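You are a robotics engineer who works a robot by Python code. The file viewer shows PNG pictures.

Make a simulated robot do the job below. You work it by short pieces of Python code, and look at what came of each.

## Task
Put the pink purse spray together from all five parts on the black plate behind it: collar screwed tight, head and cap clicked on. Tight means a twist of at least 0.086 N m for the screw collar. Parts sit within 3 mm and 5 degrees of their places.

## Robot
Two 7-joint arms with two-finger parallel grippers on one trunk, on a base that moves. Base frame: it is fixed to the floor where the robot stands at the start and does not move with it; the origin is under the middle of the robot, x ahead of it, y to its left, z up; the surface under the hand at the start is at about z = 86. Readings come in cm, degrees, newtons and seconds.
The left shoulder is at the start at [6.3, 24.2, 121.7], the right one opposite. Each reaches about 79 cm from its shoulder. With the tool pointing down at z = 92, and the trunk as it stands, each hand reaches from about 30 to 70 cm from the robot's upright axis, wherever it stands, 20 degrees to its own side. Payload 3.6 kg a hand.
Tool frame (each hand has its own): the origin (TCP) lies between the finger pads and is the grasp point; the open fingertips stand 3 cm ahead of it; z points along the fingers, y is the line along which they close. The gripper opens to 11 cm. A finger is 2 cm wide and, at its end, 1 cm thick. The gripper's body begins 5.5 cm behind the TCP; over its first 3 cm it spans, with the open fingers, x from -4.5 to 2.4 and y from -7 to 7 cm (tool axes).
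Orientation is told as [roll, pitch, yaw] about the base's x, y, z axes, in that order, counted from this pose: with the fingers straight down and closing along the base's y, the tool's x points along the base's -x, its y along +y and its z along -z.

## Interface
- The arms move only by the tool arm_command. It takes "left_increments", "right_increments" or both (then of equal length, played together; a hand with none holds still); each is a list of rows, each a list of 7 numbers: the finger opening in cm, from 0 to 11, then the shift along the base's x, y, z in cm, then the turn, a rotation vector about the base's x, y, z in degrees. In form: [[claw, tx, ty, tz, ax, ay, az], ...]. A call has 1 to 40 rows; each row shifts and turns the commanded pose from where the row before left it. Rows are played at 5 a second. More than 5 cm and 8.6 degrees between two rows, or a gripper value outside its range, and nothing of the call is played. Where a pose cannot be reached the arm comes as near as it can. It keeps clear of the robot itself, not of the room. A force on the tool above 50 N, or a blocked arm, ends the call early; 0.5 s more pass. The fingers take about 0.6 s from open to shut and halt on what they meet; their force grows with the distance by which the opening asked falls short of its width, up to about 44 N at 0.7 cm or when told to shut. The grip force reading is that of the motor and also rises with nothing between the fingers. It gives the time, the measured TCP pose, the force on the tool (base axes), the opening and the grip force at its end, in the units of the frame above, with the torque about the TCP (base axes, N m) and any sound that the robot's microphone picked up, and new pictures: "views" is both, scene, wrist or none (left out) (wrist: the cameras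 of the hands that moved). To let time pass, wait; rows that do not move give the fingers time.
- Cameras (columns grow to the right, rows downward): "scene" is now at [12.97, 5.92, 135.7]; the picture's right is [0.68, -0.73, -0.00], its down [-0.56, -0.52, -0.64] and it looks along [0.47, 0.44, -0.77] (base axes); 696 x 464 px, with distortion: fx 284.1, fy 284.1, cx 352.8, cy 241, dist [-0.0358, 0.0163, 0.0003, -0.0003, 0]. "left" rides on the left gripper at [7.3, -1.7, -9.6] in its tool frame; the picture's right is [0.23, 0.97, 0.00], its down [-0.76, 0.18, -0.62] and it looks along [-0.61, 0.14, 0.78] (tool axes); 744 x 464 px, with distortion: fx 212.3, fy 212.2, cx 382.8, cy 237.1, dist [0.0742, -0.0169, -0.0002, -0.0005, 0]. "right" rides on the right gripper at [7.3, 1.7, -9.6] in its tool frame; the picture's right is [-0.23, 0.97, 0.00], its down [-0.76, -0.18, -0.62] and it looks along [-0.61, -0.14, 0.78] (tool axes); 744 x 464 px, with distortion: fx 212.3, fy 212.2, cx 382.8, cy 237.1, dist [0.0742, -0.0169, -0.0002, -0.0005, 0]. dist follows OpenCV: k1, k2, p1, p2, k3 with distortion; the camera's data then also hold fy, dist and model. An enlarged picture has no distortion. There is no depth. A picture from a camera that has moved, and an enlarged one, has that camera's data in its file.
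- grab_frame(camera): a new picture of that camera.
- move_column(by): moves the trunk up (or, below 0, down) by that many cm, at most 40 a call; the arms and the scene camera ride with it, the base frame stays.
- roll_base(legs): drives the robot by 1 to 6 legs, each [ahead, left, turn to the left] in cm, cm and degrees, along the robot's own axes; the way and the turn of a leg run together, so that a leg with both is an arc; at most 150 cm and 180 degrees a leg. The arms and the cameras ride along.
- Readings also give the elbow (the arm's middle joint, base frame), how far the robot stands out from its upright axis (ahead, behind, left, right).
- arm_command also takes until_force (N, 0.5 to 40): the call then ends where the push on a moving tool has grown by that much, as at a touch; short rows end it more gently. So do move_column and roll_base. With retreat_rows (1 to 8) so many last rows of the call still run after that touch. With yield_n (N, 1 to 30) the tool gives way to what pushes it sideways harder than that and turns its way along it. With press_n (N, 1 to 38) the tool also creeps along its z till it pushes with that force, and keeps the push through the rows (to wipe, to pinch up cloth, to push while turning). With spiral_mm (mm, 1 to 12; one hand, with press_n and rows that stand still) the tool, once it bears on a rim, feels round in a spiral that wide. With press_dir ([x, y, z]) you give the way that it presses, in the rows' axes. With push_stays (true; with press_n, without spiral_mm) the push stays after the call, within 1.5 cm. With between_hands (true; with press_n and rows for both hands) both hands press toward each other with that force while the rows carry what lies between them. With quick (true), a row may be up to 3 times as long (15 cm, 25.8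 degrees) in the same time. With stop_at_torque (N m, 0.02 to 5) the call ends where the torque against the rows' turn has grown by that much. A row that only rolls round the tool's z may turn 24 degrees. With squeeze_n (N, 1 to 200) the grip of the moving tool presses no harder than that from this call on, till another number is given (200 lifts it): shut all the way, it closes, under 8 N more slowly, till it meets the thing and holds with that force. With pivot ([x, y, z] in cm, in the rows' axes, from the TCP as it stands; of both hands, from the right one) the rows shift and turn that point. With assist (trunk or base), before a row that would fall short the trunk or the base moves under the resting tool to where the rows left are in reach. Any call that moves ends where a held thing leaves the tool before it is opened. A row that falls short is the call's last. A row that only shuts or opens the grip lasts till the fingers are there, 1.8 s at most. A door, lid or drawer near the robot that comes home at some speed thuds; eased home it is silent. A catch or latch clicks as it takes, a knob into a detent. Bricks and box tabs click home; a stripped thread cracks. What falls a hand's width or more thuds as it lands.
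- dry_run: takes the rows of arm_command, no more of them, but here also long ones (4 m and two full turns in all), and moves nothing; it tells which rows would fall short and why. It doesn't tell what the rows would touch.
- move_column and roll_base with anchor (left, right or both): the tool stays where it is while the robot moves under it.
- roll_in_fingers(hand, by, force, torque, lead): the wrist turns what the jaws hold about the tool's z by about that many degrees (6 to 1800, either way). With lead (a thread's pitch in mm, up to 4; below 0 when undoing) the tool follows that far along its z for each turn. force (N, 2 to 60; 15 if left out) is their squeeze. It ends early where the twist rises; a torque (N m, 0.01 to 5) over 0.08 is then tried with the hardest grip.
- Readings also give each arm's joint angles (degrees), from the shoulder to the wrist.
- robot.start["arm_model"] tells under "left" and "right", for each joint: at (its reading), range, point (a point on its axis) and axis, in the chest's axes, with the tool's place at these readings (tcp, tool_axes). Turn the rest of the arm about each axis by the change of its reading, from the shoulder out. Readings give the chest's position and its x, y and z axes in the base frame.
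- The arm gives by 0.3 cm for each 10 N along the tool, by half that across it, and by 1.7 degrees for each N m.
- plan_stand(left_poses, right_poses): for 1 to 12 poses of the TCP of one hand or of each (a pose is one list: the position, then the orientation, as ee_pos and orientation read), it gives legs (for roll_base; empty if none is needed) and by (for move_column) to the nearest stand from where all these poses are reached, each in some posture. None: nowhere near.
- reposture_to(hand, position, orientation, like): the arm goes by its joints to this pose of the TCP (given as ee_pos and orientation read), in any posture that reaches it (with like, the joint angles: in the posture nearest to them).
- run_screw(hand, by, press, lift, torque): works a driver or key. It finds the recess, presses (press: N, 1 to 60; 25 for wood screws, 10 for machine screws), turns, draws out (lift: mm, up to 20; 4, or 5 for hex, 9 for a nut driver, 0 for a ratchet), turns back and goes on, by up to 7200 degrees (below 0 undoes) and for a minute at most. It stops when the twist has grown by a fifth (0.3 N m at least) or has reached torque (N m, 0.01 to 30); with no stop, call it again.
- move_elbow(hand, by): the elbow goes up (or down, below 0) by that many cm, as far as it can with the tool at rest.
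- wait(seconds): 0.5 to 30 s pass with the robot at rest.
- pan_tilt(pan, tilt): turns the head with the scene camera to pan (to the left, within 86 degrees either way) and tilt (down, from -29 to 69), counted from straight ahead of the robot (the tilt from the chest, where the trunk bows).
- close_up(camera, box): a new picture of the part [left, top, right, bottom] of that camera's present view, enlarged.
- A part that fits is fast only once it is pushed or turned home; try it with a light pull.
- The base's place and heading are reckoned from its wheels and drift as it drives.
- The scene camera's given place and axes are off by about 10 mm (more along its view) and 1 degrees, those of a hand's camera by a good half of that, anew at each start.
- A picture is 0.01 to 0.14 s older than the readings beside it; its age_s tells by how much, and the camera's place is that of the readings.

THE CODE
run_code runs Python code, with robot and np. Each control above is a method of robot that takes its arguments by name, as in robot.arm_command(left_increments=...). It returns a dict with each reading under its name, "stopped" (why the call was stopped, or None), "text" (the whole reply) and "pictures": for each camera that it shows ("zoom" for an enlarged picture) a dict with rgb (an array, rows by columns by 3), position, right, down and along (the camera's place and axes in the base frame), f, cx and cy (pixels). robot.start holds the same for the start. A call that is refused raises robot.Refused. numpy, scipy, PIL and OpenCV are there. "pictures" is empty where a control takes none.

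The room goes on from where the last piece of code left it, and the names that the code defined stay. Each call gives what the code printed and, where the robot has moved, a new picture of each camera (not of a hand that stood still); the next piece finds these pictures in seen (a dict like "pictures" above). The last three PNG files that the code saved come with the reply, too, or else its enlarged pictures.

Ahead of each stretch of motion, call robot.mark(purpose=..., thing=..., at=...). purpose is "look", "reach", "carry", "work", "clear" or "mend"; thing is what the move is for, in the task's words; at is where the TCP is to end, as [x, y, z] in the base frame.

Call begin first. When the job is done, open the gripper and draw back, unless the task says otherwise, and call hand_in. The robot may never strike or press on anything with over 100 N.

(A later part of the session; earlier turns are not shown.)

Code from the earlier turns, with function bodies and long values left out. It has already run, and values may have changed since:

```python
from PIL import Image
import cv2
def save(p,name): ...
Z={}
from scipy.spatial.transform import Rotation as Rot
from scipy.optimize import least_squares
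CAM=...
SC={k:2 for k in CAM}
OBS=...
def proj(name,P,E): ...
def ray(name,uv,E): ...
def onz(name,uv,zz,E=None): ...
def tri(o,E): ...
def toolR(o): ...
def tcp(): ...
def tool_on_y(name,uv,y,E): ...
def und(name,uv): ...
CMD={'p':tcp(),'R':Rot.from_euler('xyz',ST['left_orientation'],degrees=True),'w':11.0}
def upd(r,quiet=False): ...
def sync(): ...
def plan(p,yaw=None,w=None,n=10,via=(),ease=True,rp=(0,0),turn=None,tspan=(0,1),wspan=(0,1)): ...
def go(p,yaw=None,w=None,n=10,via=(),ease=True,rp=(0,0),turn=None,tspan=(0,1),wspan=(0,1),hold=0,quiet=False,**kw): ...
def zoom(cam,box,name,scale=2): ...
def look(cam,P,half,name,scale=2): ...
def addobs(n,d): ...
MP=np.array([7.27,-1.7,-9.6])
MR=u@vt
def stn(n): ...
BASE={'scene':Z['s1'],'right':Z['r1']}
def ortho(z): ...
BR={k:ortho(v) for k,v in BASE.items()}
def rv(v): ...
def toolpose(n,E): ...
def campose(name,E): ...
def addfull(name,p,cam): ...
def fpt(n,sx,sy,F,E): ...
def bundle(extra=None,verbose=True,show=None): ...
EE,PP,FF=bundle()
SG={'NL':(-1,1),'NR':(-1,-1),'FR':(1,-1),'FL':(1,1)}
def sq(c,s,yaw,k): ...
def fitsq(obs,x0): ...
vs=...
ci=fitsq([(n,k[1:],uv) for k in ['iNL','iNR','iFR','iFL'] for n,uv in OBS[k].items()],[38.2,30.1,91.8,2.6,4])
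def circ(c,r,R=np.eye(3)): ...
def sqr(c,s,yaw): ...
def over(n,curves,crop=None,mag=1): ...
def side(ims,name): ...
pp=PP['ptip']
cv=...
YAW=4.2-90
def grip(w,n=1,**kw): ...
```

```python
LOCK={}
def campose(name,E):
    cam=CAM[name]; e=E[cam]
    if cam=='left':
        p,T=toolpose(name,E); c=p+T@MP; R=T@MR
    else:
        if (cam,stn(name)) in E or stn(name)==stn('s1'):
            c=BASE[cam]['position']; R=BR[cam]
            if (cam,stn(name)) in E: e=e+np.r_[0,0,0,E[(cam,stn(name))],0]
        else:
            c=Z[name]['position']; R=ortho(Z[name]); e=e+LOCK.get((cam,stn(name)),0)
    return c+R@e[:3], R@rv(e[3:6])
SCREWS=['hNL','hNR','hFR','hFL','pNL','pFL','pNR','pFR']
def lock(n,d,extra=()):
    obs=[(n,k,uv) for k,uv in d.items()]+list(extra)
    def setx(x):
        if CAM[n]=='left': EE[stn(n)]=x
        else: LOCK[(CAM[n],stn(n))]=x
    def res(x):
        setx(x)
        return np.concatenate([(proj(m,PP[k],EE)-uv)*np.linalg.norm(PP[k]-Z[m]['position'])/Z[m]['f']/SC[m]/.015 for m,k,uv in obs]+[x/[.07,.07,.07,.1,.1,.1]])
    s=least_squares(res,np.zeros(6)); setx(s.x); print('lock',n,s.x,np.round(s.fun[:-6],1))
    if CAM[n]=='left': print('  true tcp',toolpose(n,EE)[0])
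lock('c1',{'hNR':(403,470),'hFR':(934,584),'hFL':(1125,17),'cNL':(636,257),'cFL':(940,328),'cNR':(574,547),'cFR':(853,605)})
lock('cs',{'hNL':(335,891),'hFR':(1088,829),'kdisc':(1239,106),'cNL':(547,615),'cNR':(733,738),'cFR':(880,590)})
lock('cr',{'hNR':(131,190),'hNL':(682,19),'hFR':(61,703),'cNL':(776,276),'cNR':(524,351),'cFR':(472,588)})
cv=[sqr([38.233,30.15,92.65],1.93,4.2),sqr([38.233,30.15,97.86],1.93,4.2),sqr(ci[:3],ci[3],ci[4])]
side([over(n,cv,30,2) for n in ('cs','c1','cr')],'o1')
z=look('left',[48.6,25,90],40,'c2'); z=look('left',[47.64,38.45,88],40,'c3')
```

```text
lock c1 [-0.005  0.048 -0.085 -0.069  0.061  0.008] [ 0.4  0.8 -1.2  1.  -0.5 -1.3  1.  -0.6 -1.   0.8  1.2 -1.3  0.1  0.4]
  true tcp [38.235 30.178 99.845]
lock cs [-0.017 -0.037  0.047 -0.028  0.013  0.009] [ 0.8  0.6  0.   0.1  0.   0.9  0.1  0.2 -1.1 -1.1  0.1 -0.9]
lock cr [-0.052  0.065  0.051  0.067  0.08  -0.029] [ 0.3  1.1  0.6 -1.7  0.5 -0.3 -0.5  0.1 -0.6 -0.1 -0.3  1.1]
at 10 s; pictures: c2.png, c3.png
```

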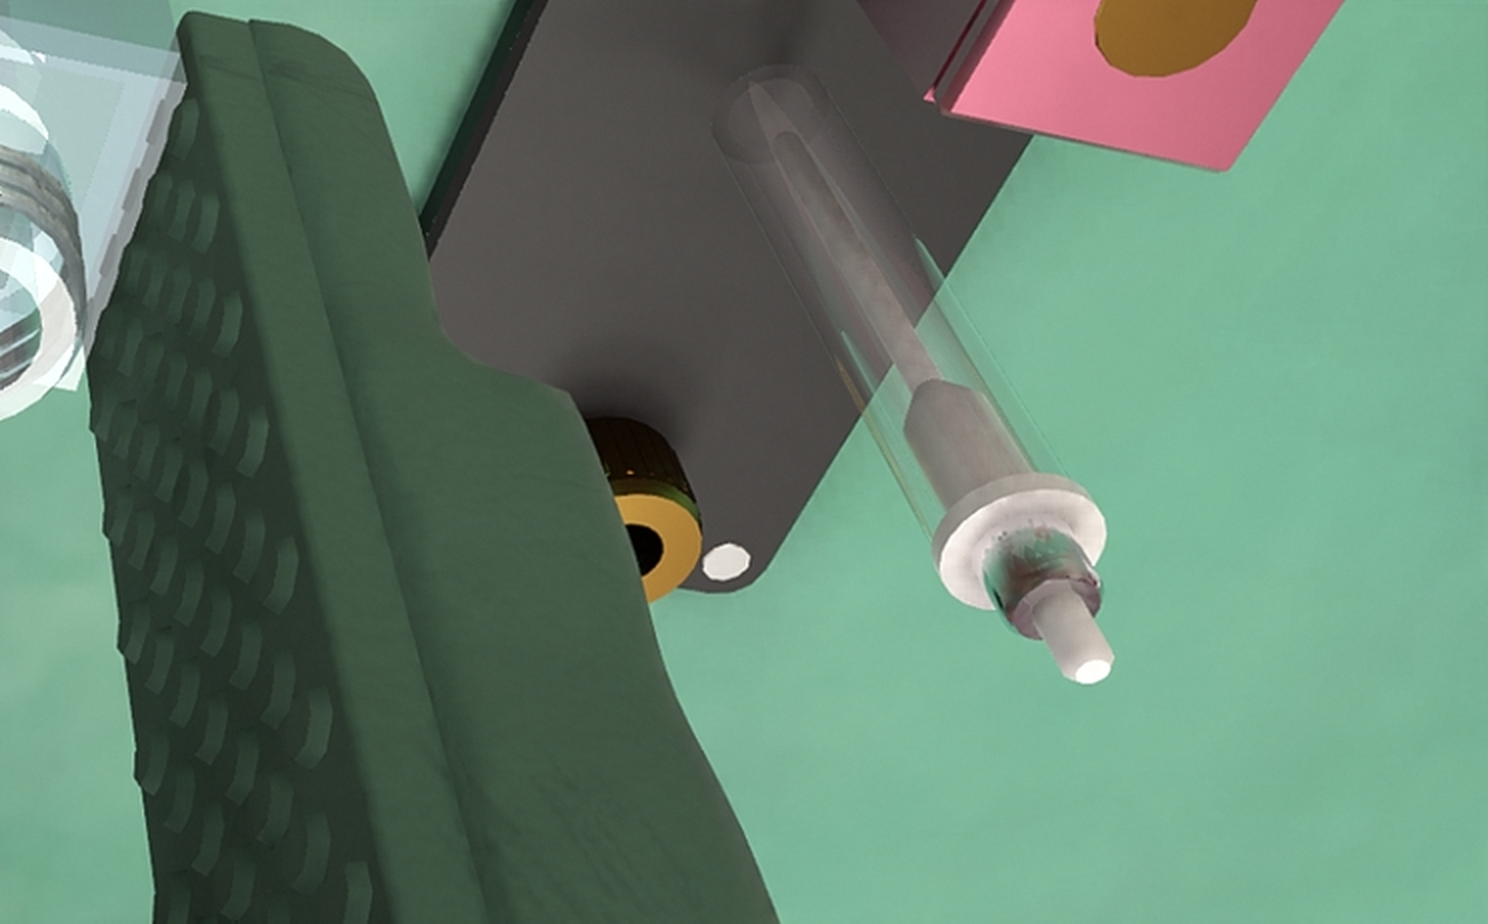

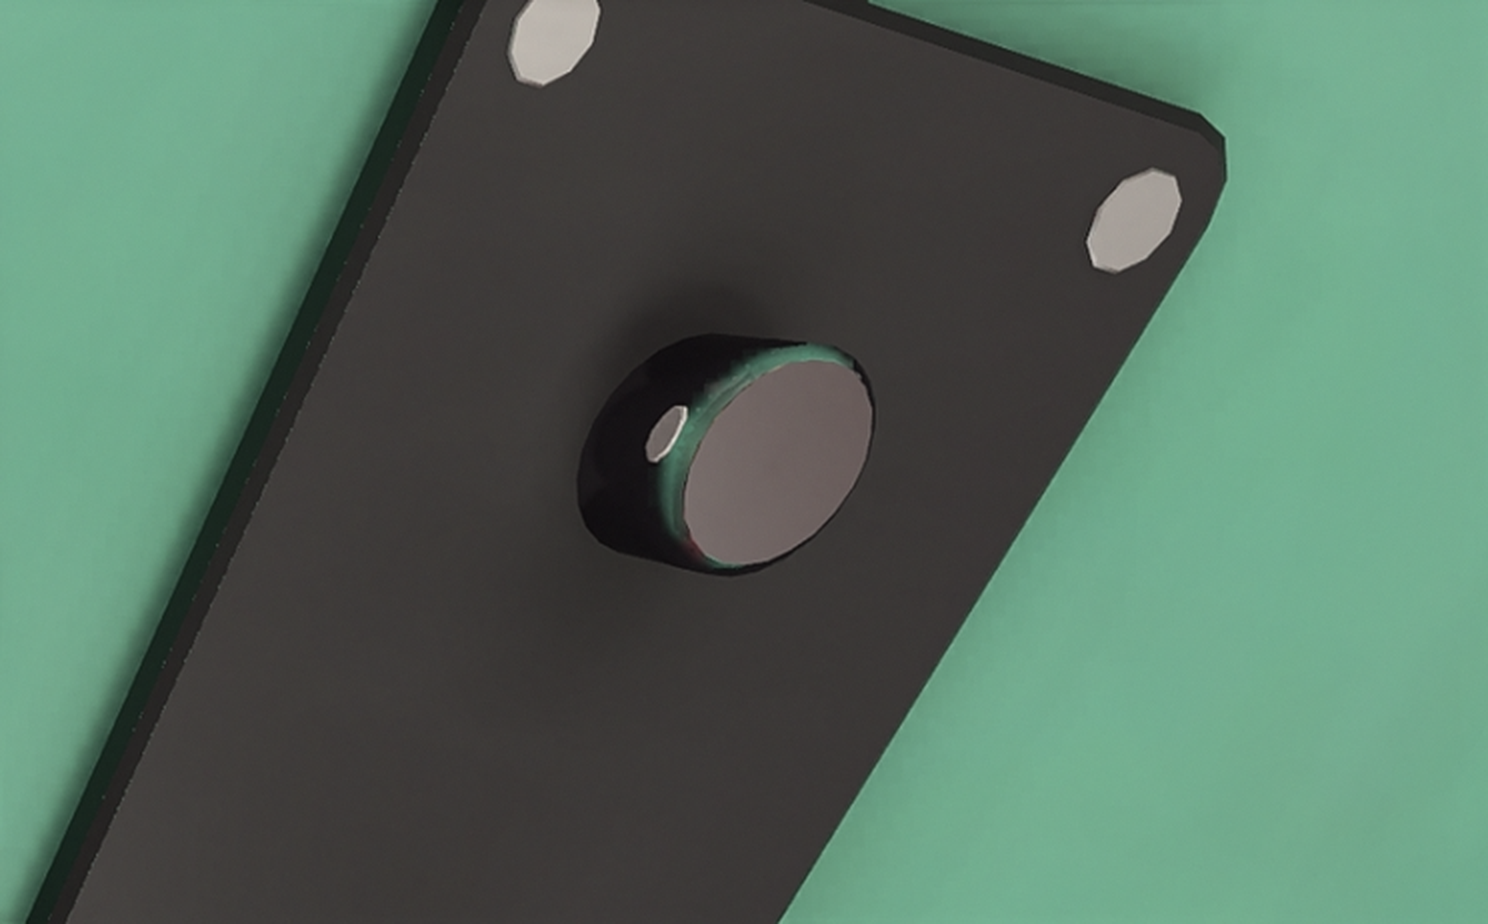

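View /workdir/runs/start0/o1.png

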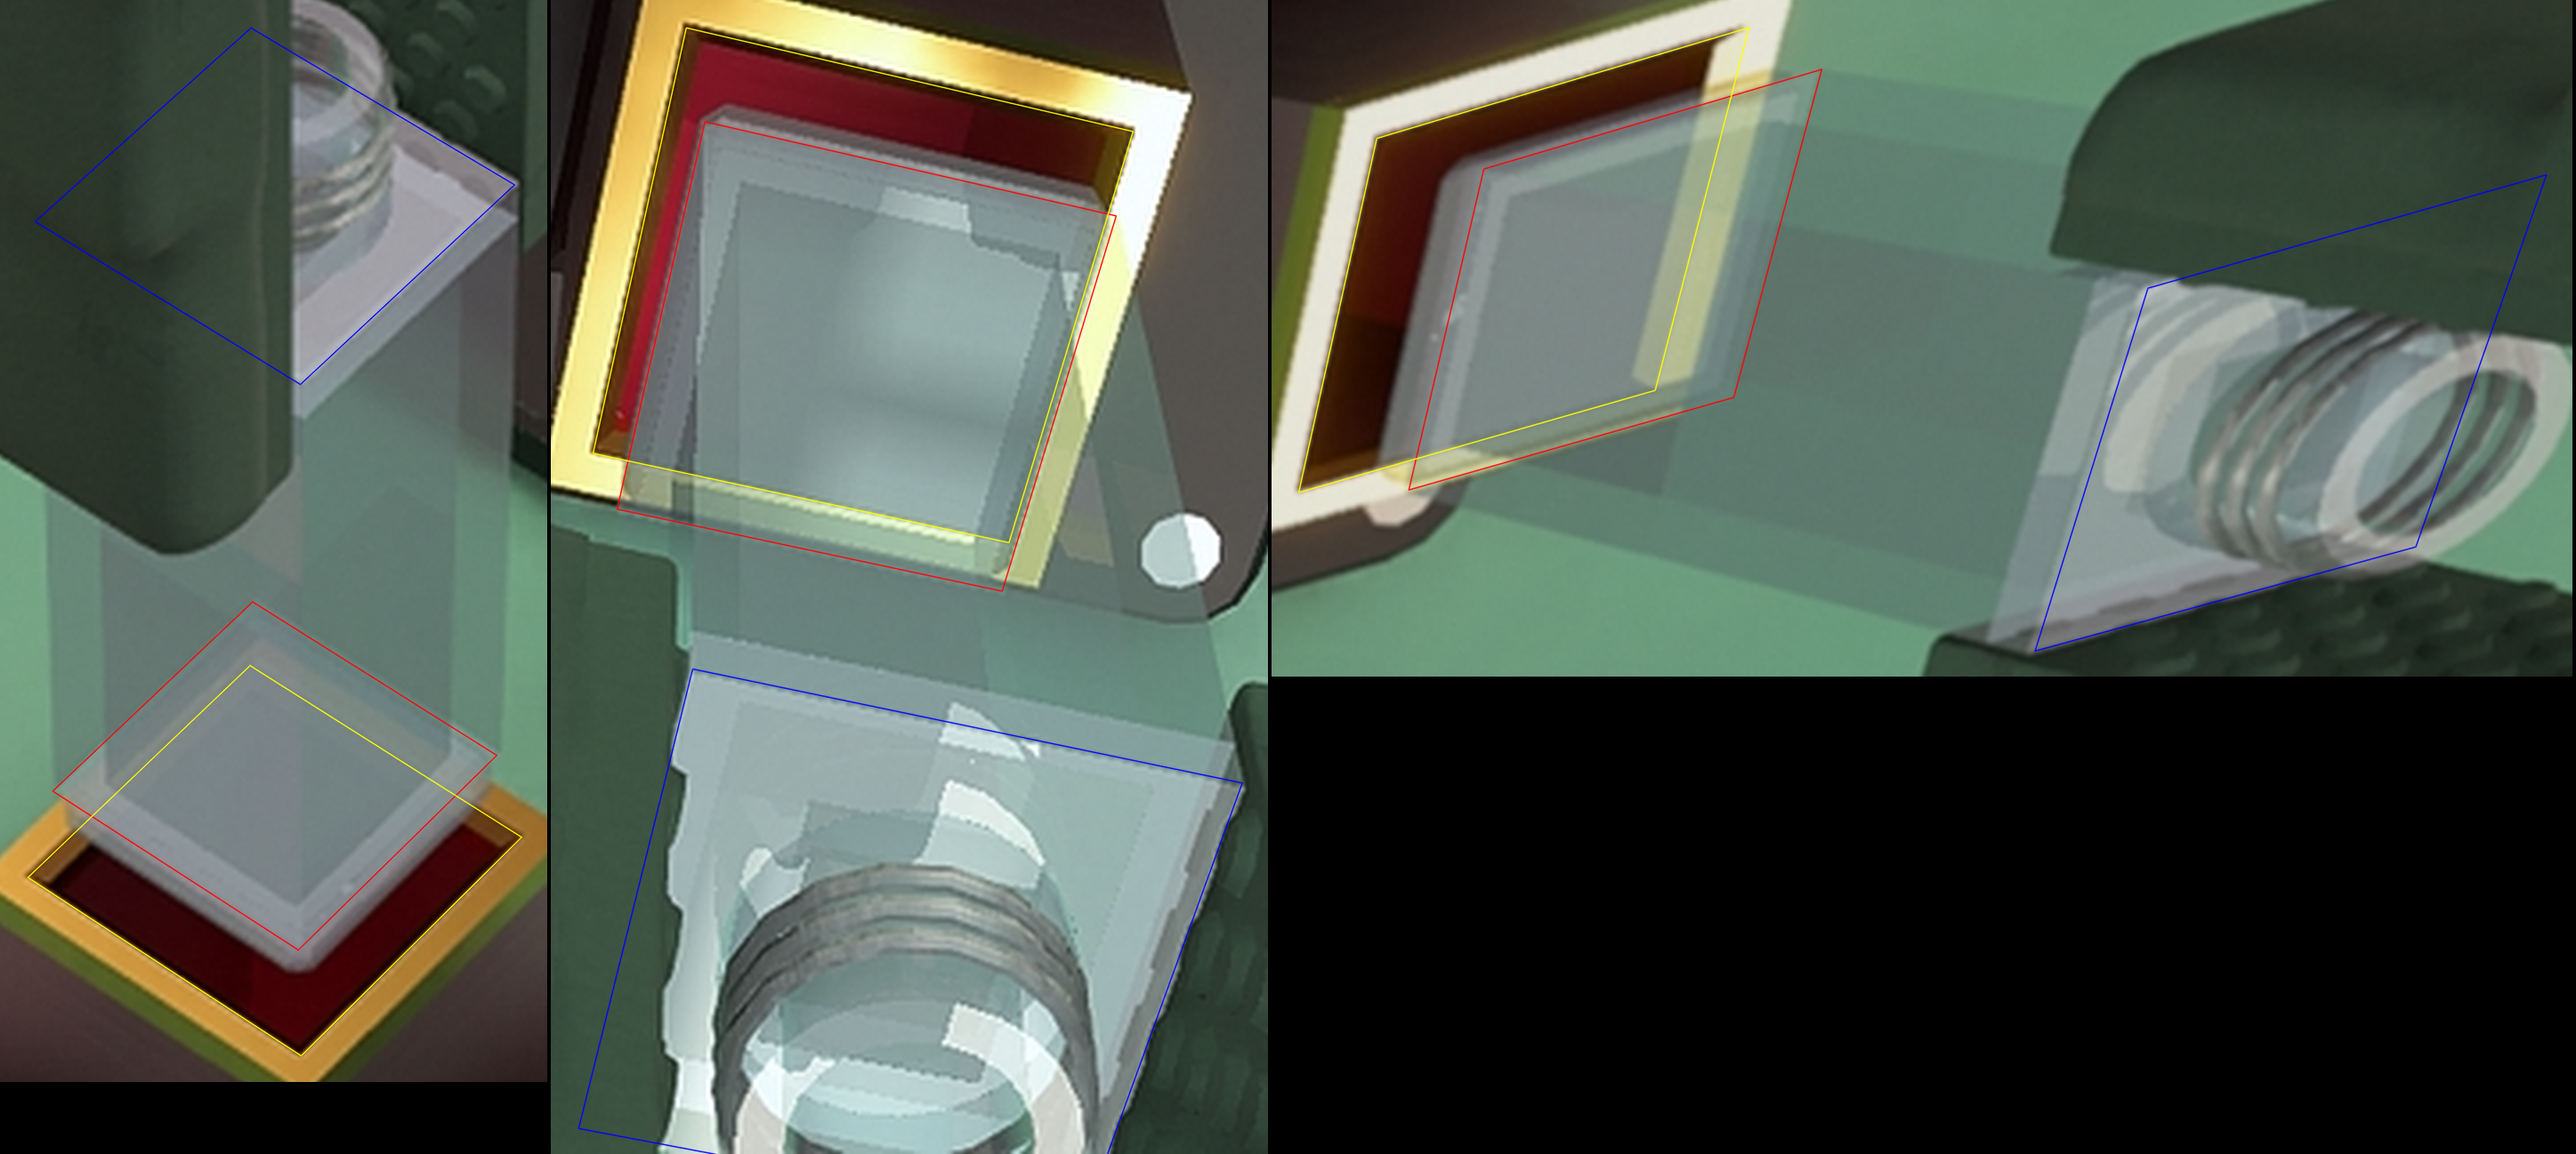

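```python
r=go([38.22,30.145,94.5],n=14,until_force=4)
z=look('left',[38.23,30.15,92.5],60,'d1'); z=look('scene',[38.23,30.15,92],26,'ds'); z=look('right',[38.23,30.15,92],38,'dr')
```

```text
clock: 11.4
left_ee_pos: [38.2, 30.1, 99.32]
left_orientation: [0.1, -0.1, -85.8]
left_contact_force: [0.4, -1.2, -0.1]
left_torque: [-0.04, 0.0, 0.0]
left_gripper_width: 1.89
left_grip_force: 14.0
left_joint angles: [-39.8, 124.5, 29.5, 125.8, 116.1, -69.1, -11.1]
left_elbow: [21.85, 49.35, 132.77]
left joints allow a turn about the tool's z of: [170.0, -200.0]
robot x, y, heading: [0.15, 0.03, -0.2]
chest position: [4.2, 0.03, 122.05]
stopped in row 5 (left hand): the force on the tool changed by as much as was asked; the commanded pose now lies on the row's line, as far along as the tool got
STOPPED stopped in row 5 (left hand): the force on the tool changed by as much as was asked; the commanded pose now lies on the row's line, as far along as the tool got
at 11 s; pictures: scene, left, d1.png, ds.png, dr.png
```

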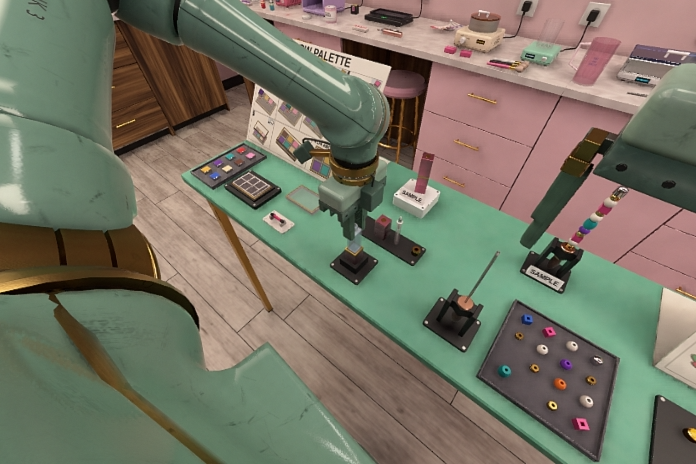

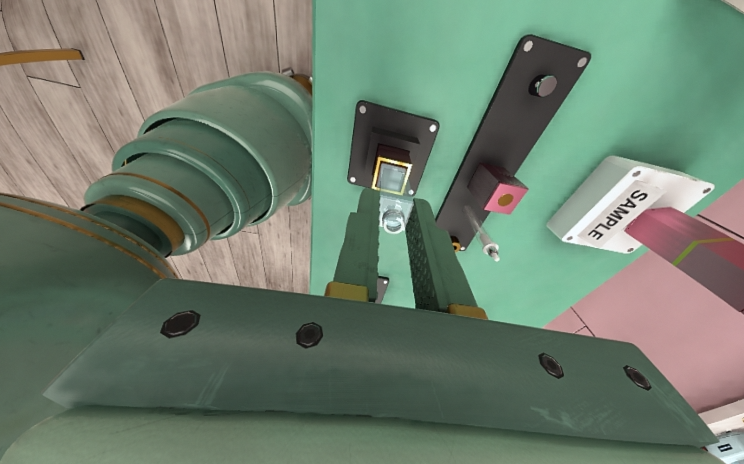

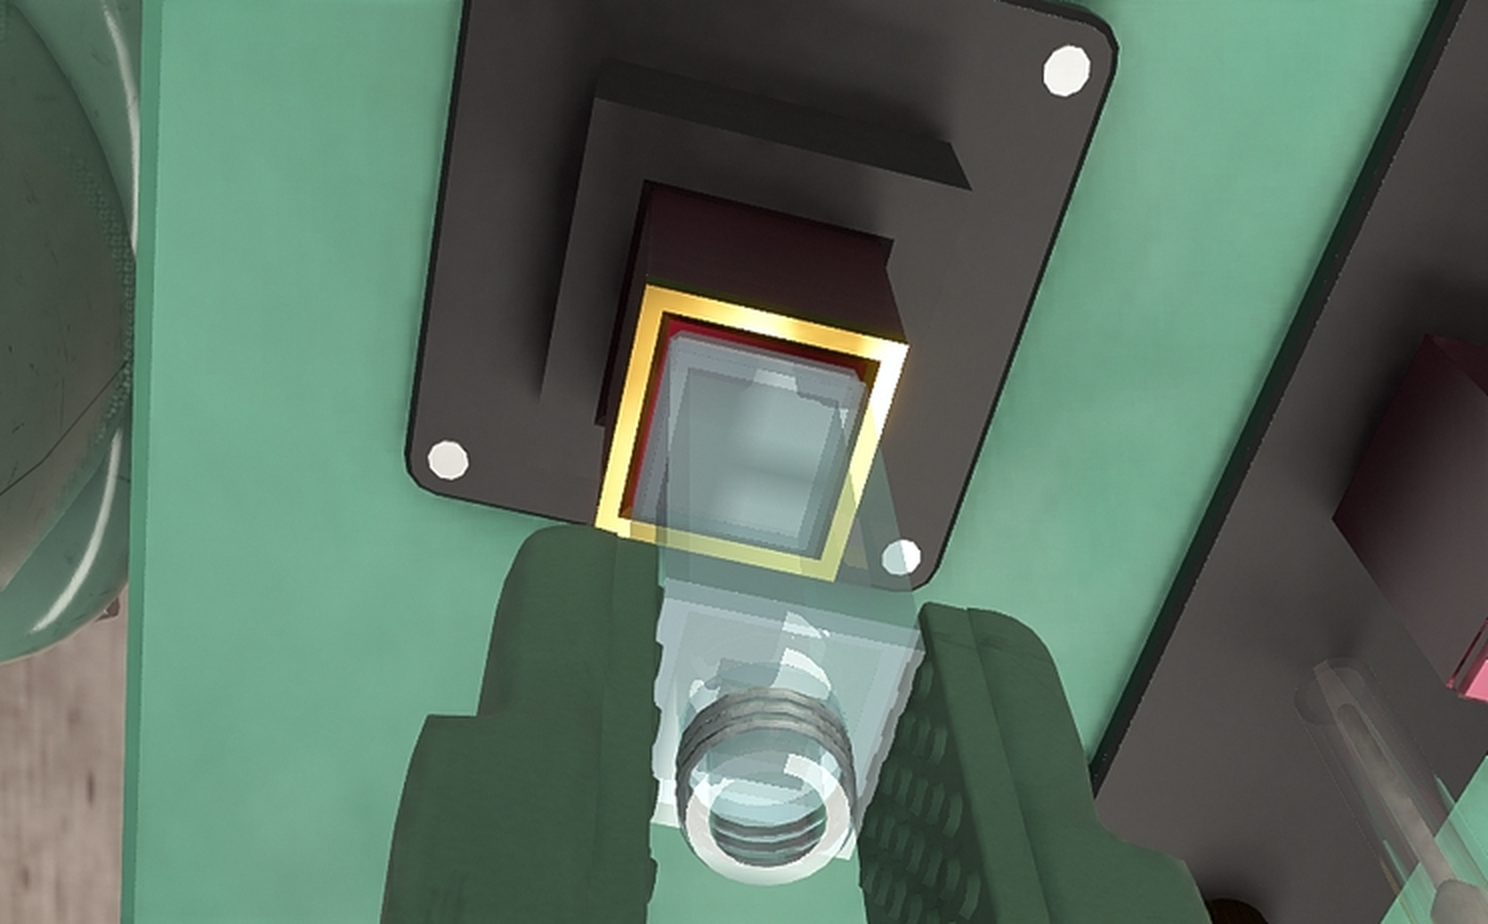

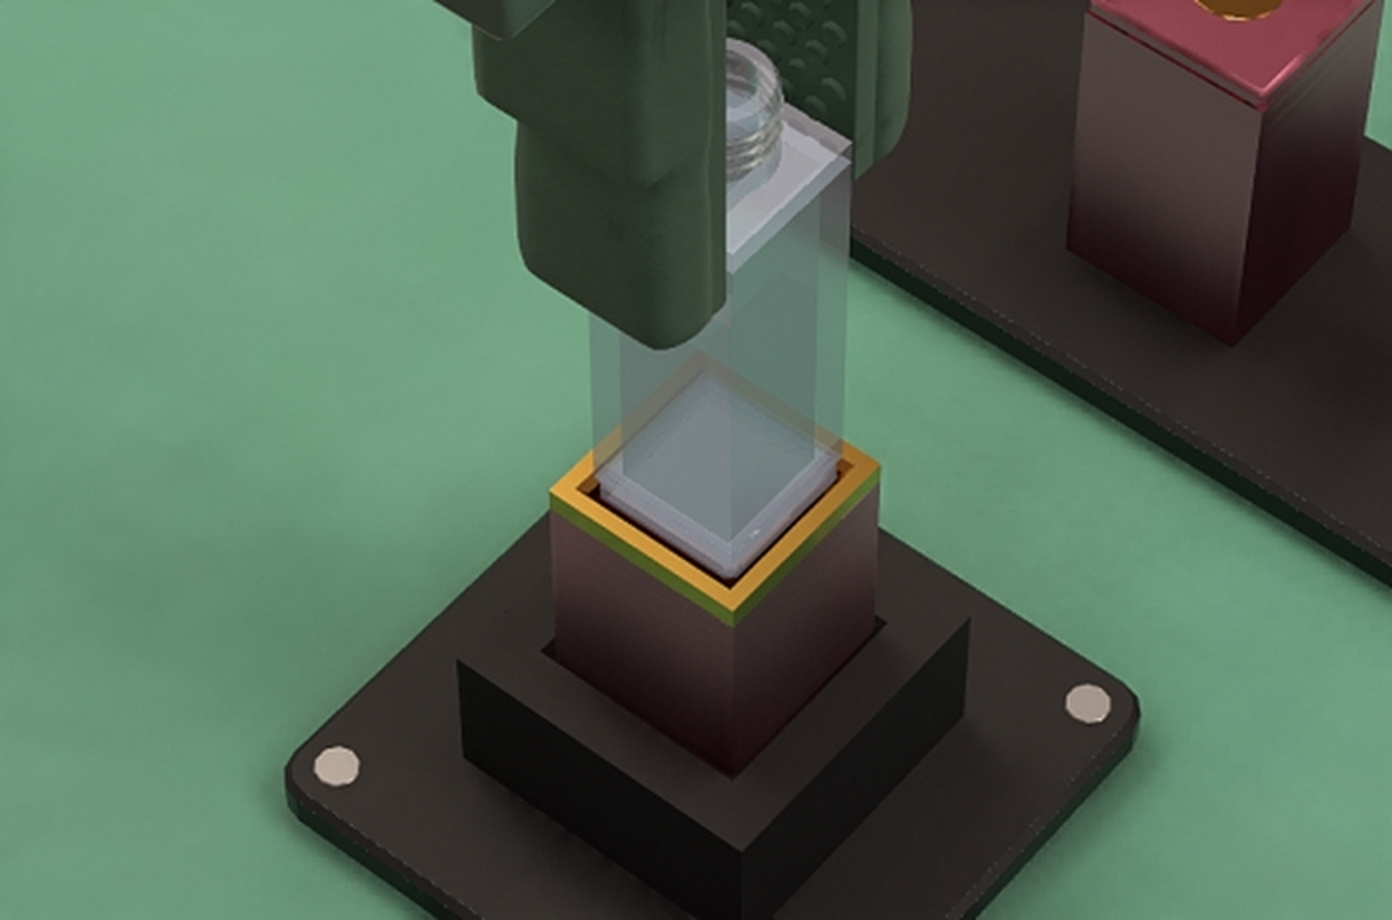

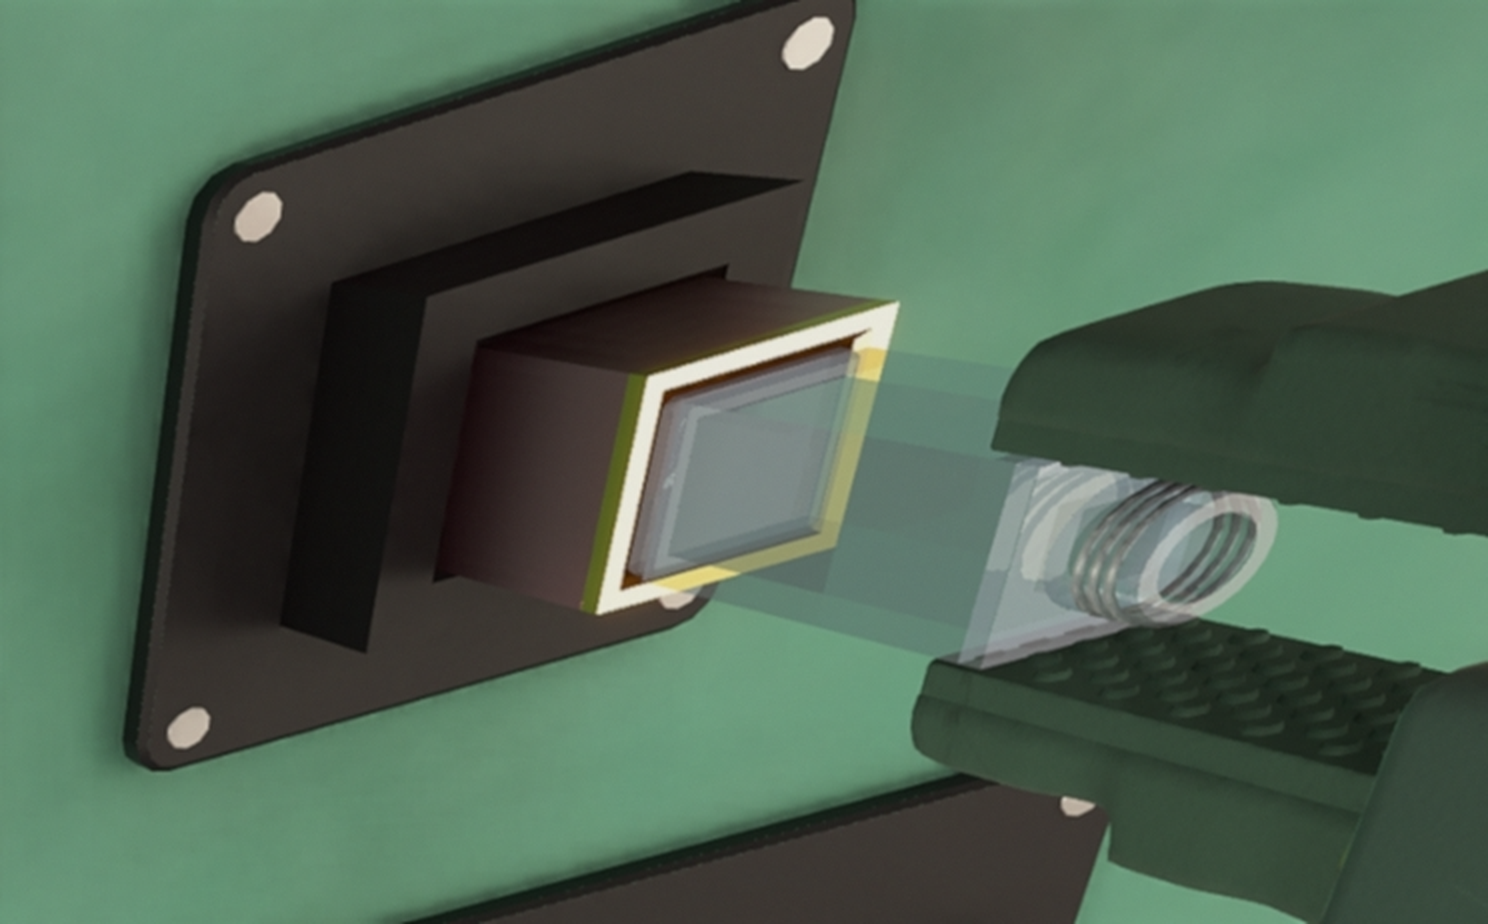

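```python
lock('d1',{'hNR':(448,460),'hFR':(901,557),'hFL':(1066,70),'cNL':(646,284),'cFL':(908,346),'cNR':(594,527),'cFR':(836,581)})
lock('ds',{'hNL':(336,766),'hFR':(1088,704),'cNL':(549,490),'cNR':(734,613),'cFR':(881,465)})
lock('dr',{'hNR':(258,216),'hNL':(808,43),'hFR':(188,727),'cNL':(900,302),'cNR':(648,377),'cFR':(597,614)})
cv=[sqr([38.233,30.15,92.1],1.93,4.2),sqr([38.233,30.15,97.31],1.93,4.2),sqr(ci[:3],ci[3],ci[4])]
side([over(n,cv,30,2) for n in ('ds','d1','dr')],'o1')
```

```text
lock d1 [ 0.024  0.044 -0.111 -0.088  0.017 -0.061] [-0.   0.4 -0.5 -0.2 -0.   0.8  1.5 -1.5 -0.2 -1.1  0.9  1.7 -1.6 -0.4]
  true tcp [38.224 30.144 99.209]
lock ds [-0.032 -0.016  0.023 -0.017  0.014 -0.042] [ 1.3  0.3  0.1  0.5 -0.3  0.4 -1.1 -1.  -0.  -0.4]
lock dr [ 0.    -0.009 -0.004 -0.035  0.022 -0.025] [-0.3  0.5  0.1  0.1  0.1 -0.1  0.  -0.2  0.4 -0.4 -0.3  0. ]
at 11 s; pictures: none, as the robot has not moved
```

View /workdir/runs/start0/o1.png

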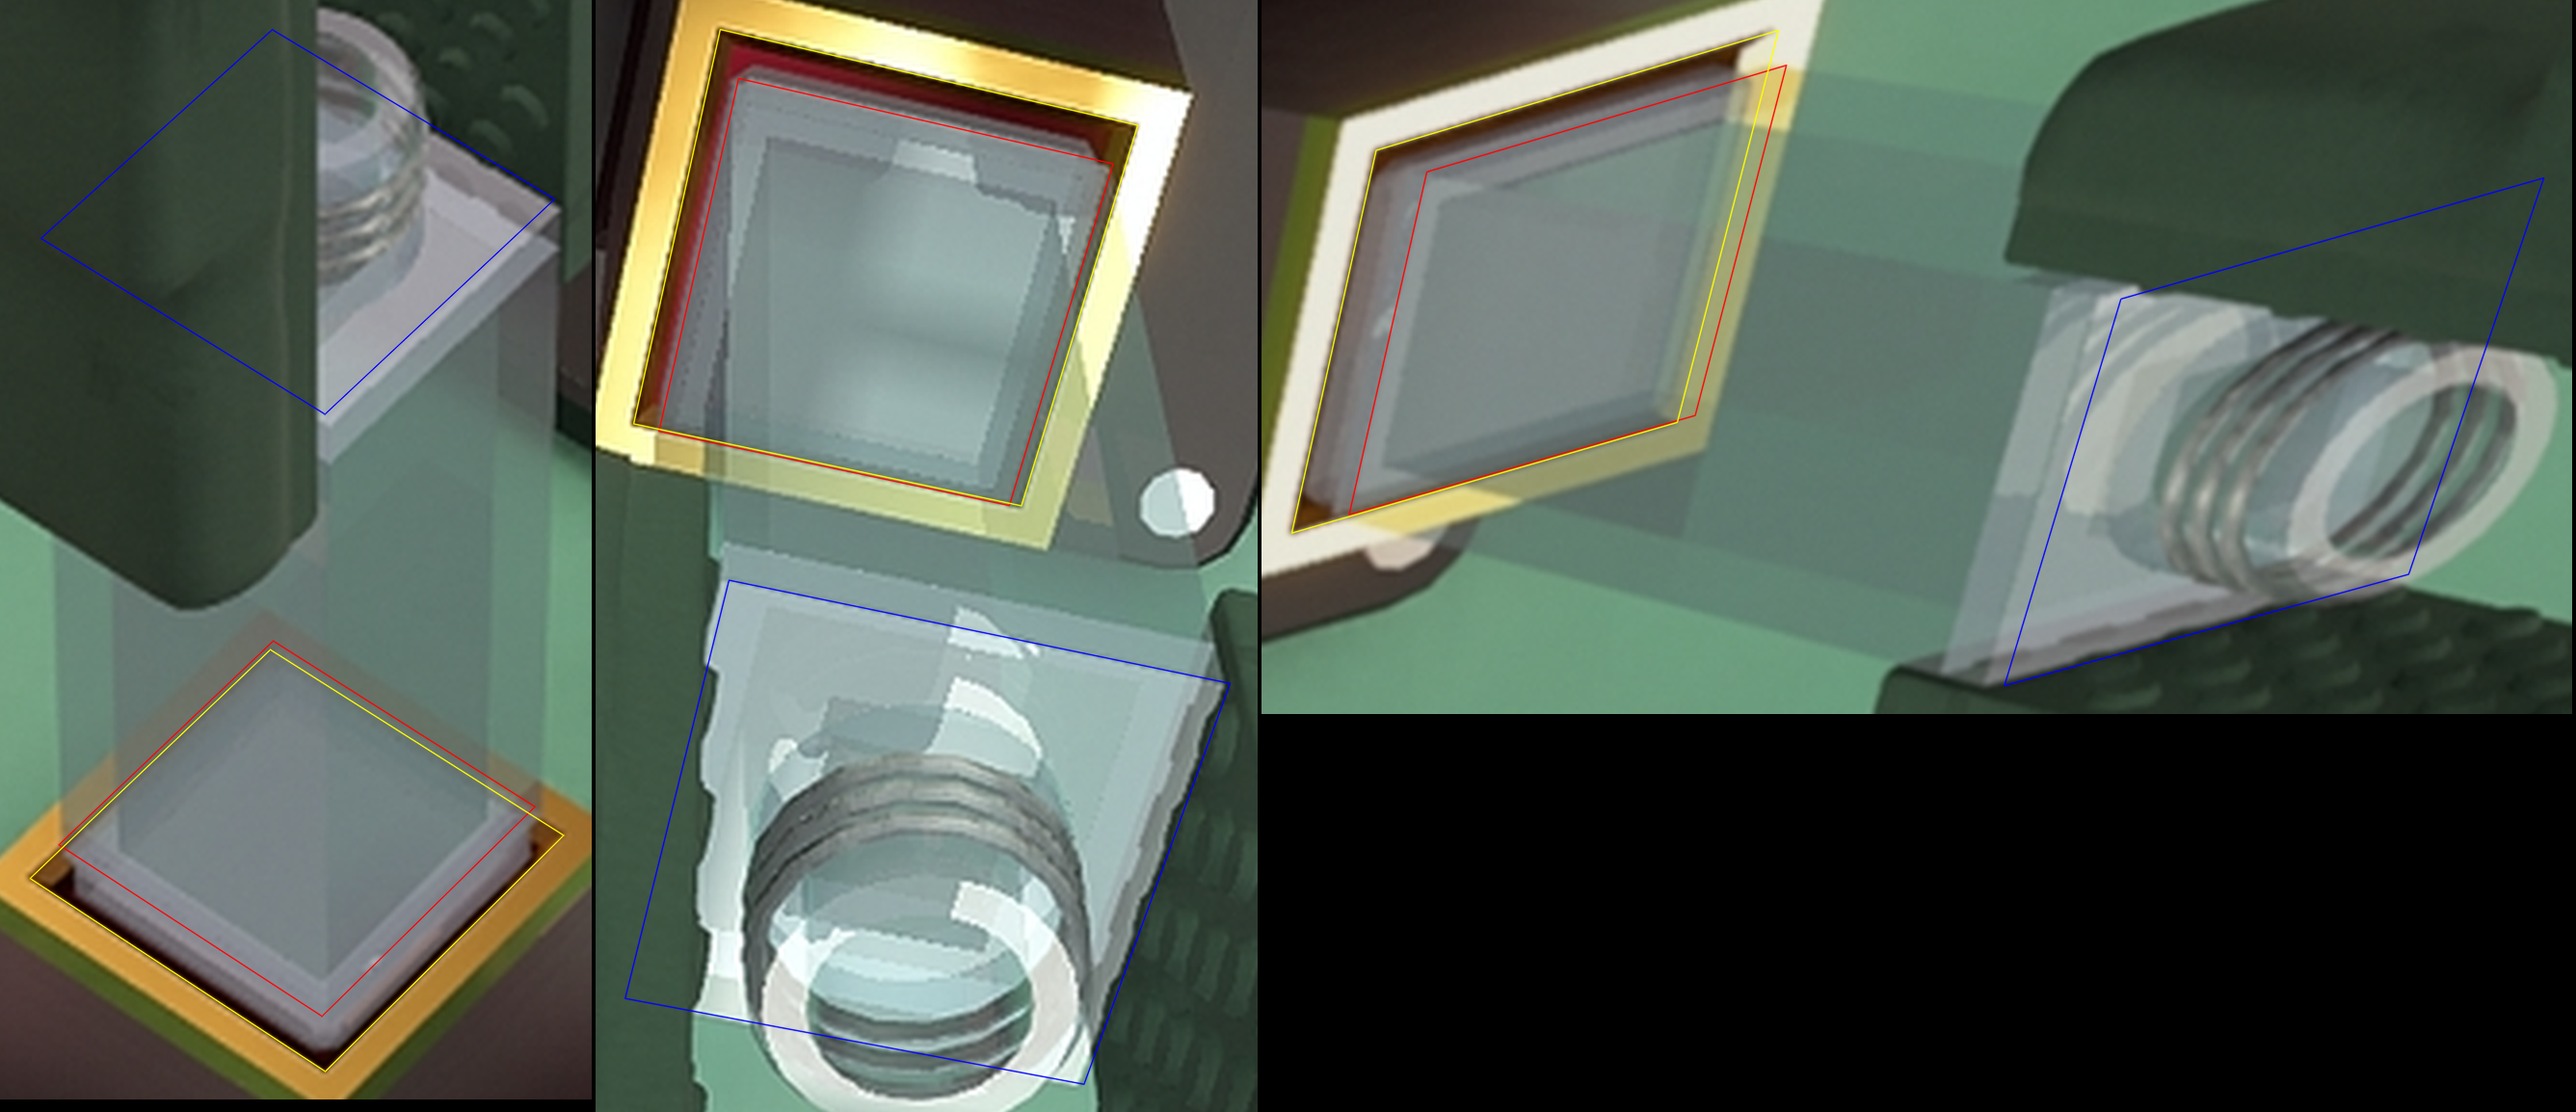

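```python
CMD['p']=np.array([38.224,30.13,99.23]); CMD['R']=Rot.from_euler('z',YAW,degrees=True)
r=go([38.224,30.15,94.45],n=16,until_force=7)
z=look('left',[38.23,30.15,92.5],60,'d1'); z=look('scene',[38.23,30.15,92],26,'ds'); z=look('right',[38.23,30.15,92],38,'dr')
```

```text
clock: 15.3
left_ee_pos: [38.19, 30.07, 94.65]
left_orientation: [0.1, 0.0, -85.8]
left_contact_force: [-0.4, 0.0, 1.7]
left_torque: [-0.02, 0.01, 0.01]
left_gripper_width: 1.89
left_grip_force: 13.4
left_joint angles: [-48.0, 126.1, 29.0, 124.0, 107.3, -62.3, -10.0]
left_elbow: [23.65, 48.46, 130.89]
left joints allow a turn about the tool's z of: [160.0, -190.0]
robot x, y, heading: [0.15, 0.03, -0.2]
chest position: [4.18, 0.02, 122.05]
stopped in row 16 (left hand): the force on the tool changed by as much as was asked; the commanded pose now lies on the row's line, as far along as the tool got
STOPPED stopped in row 16 (left hand): the force on the tool changed by as much as was asked; the commanded pose now lies on the row's line, as far along as the tool got
at 15 s; pictures: scene, left, d1.png, ds.png, dr.png
```

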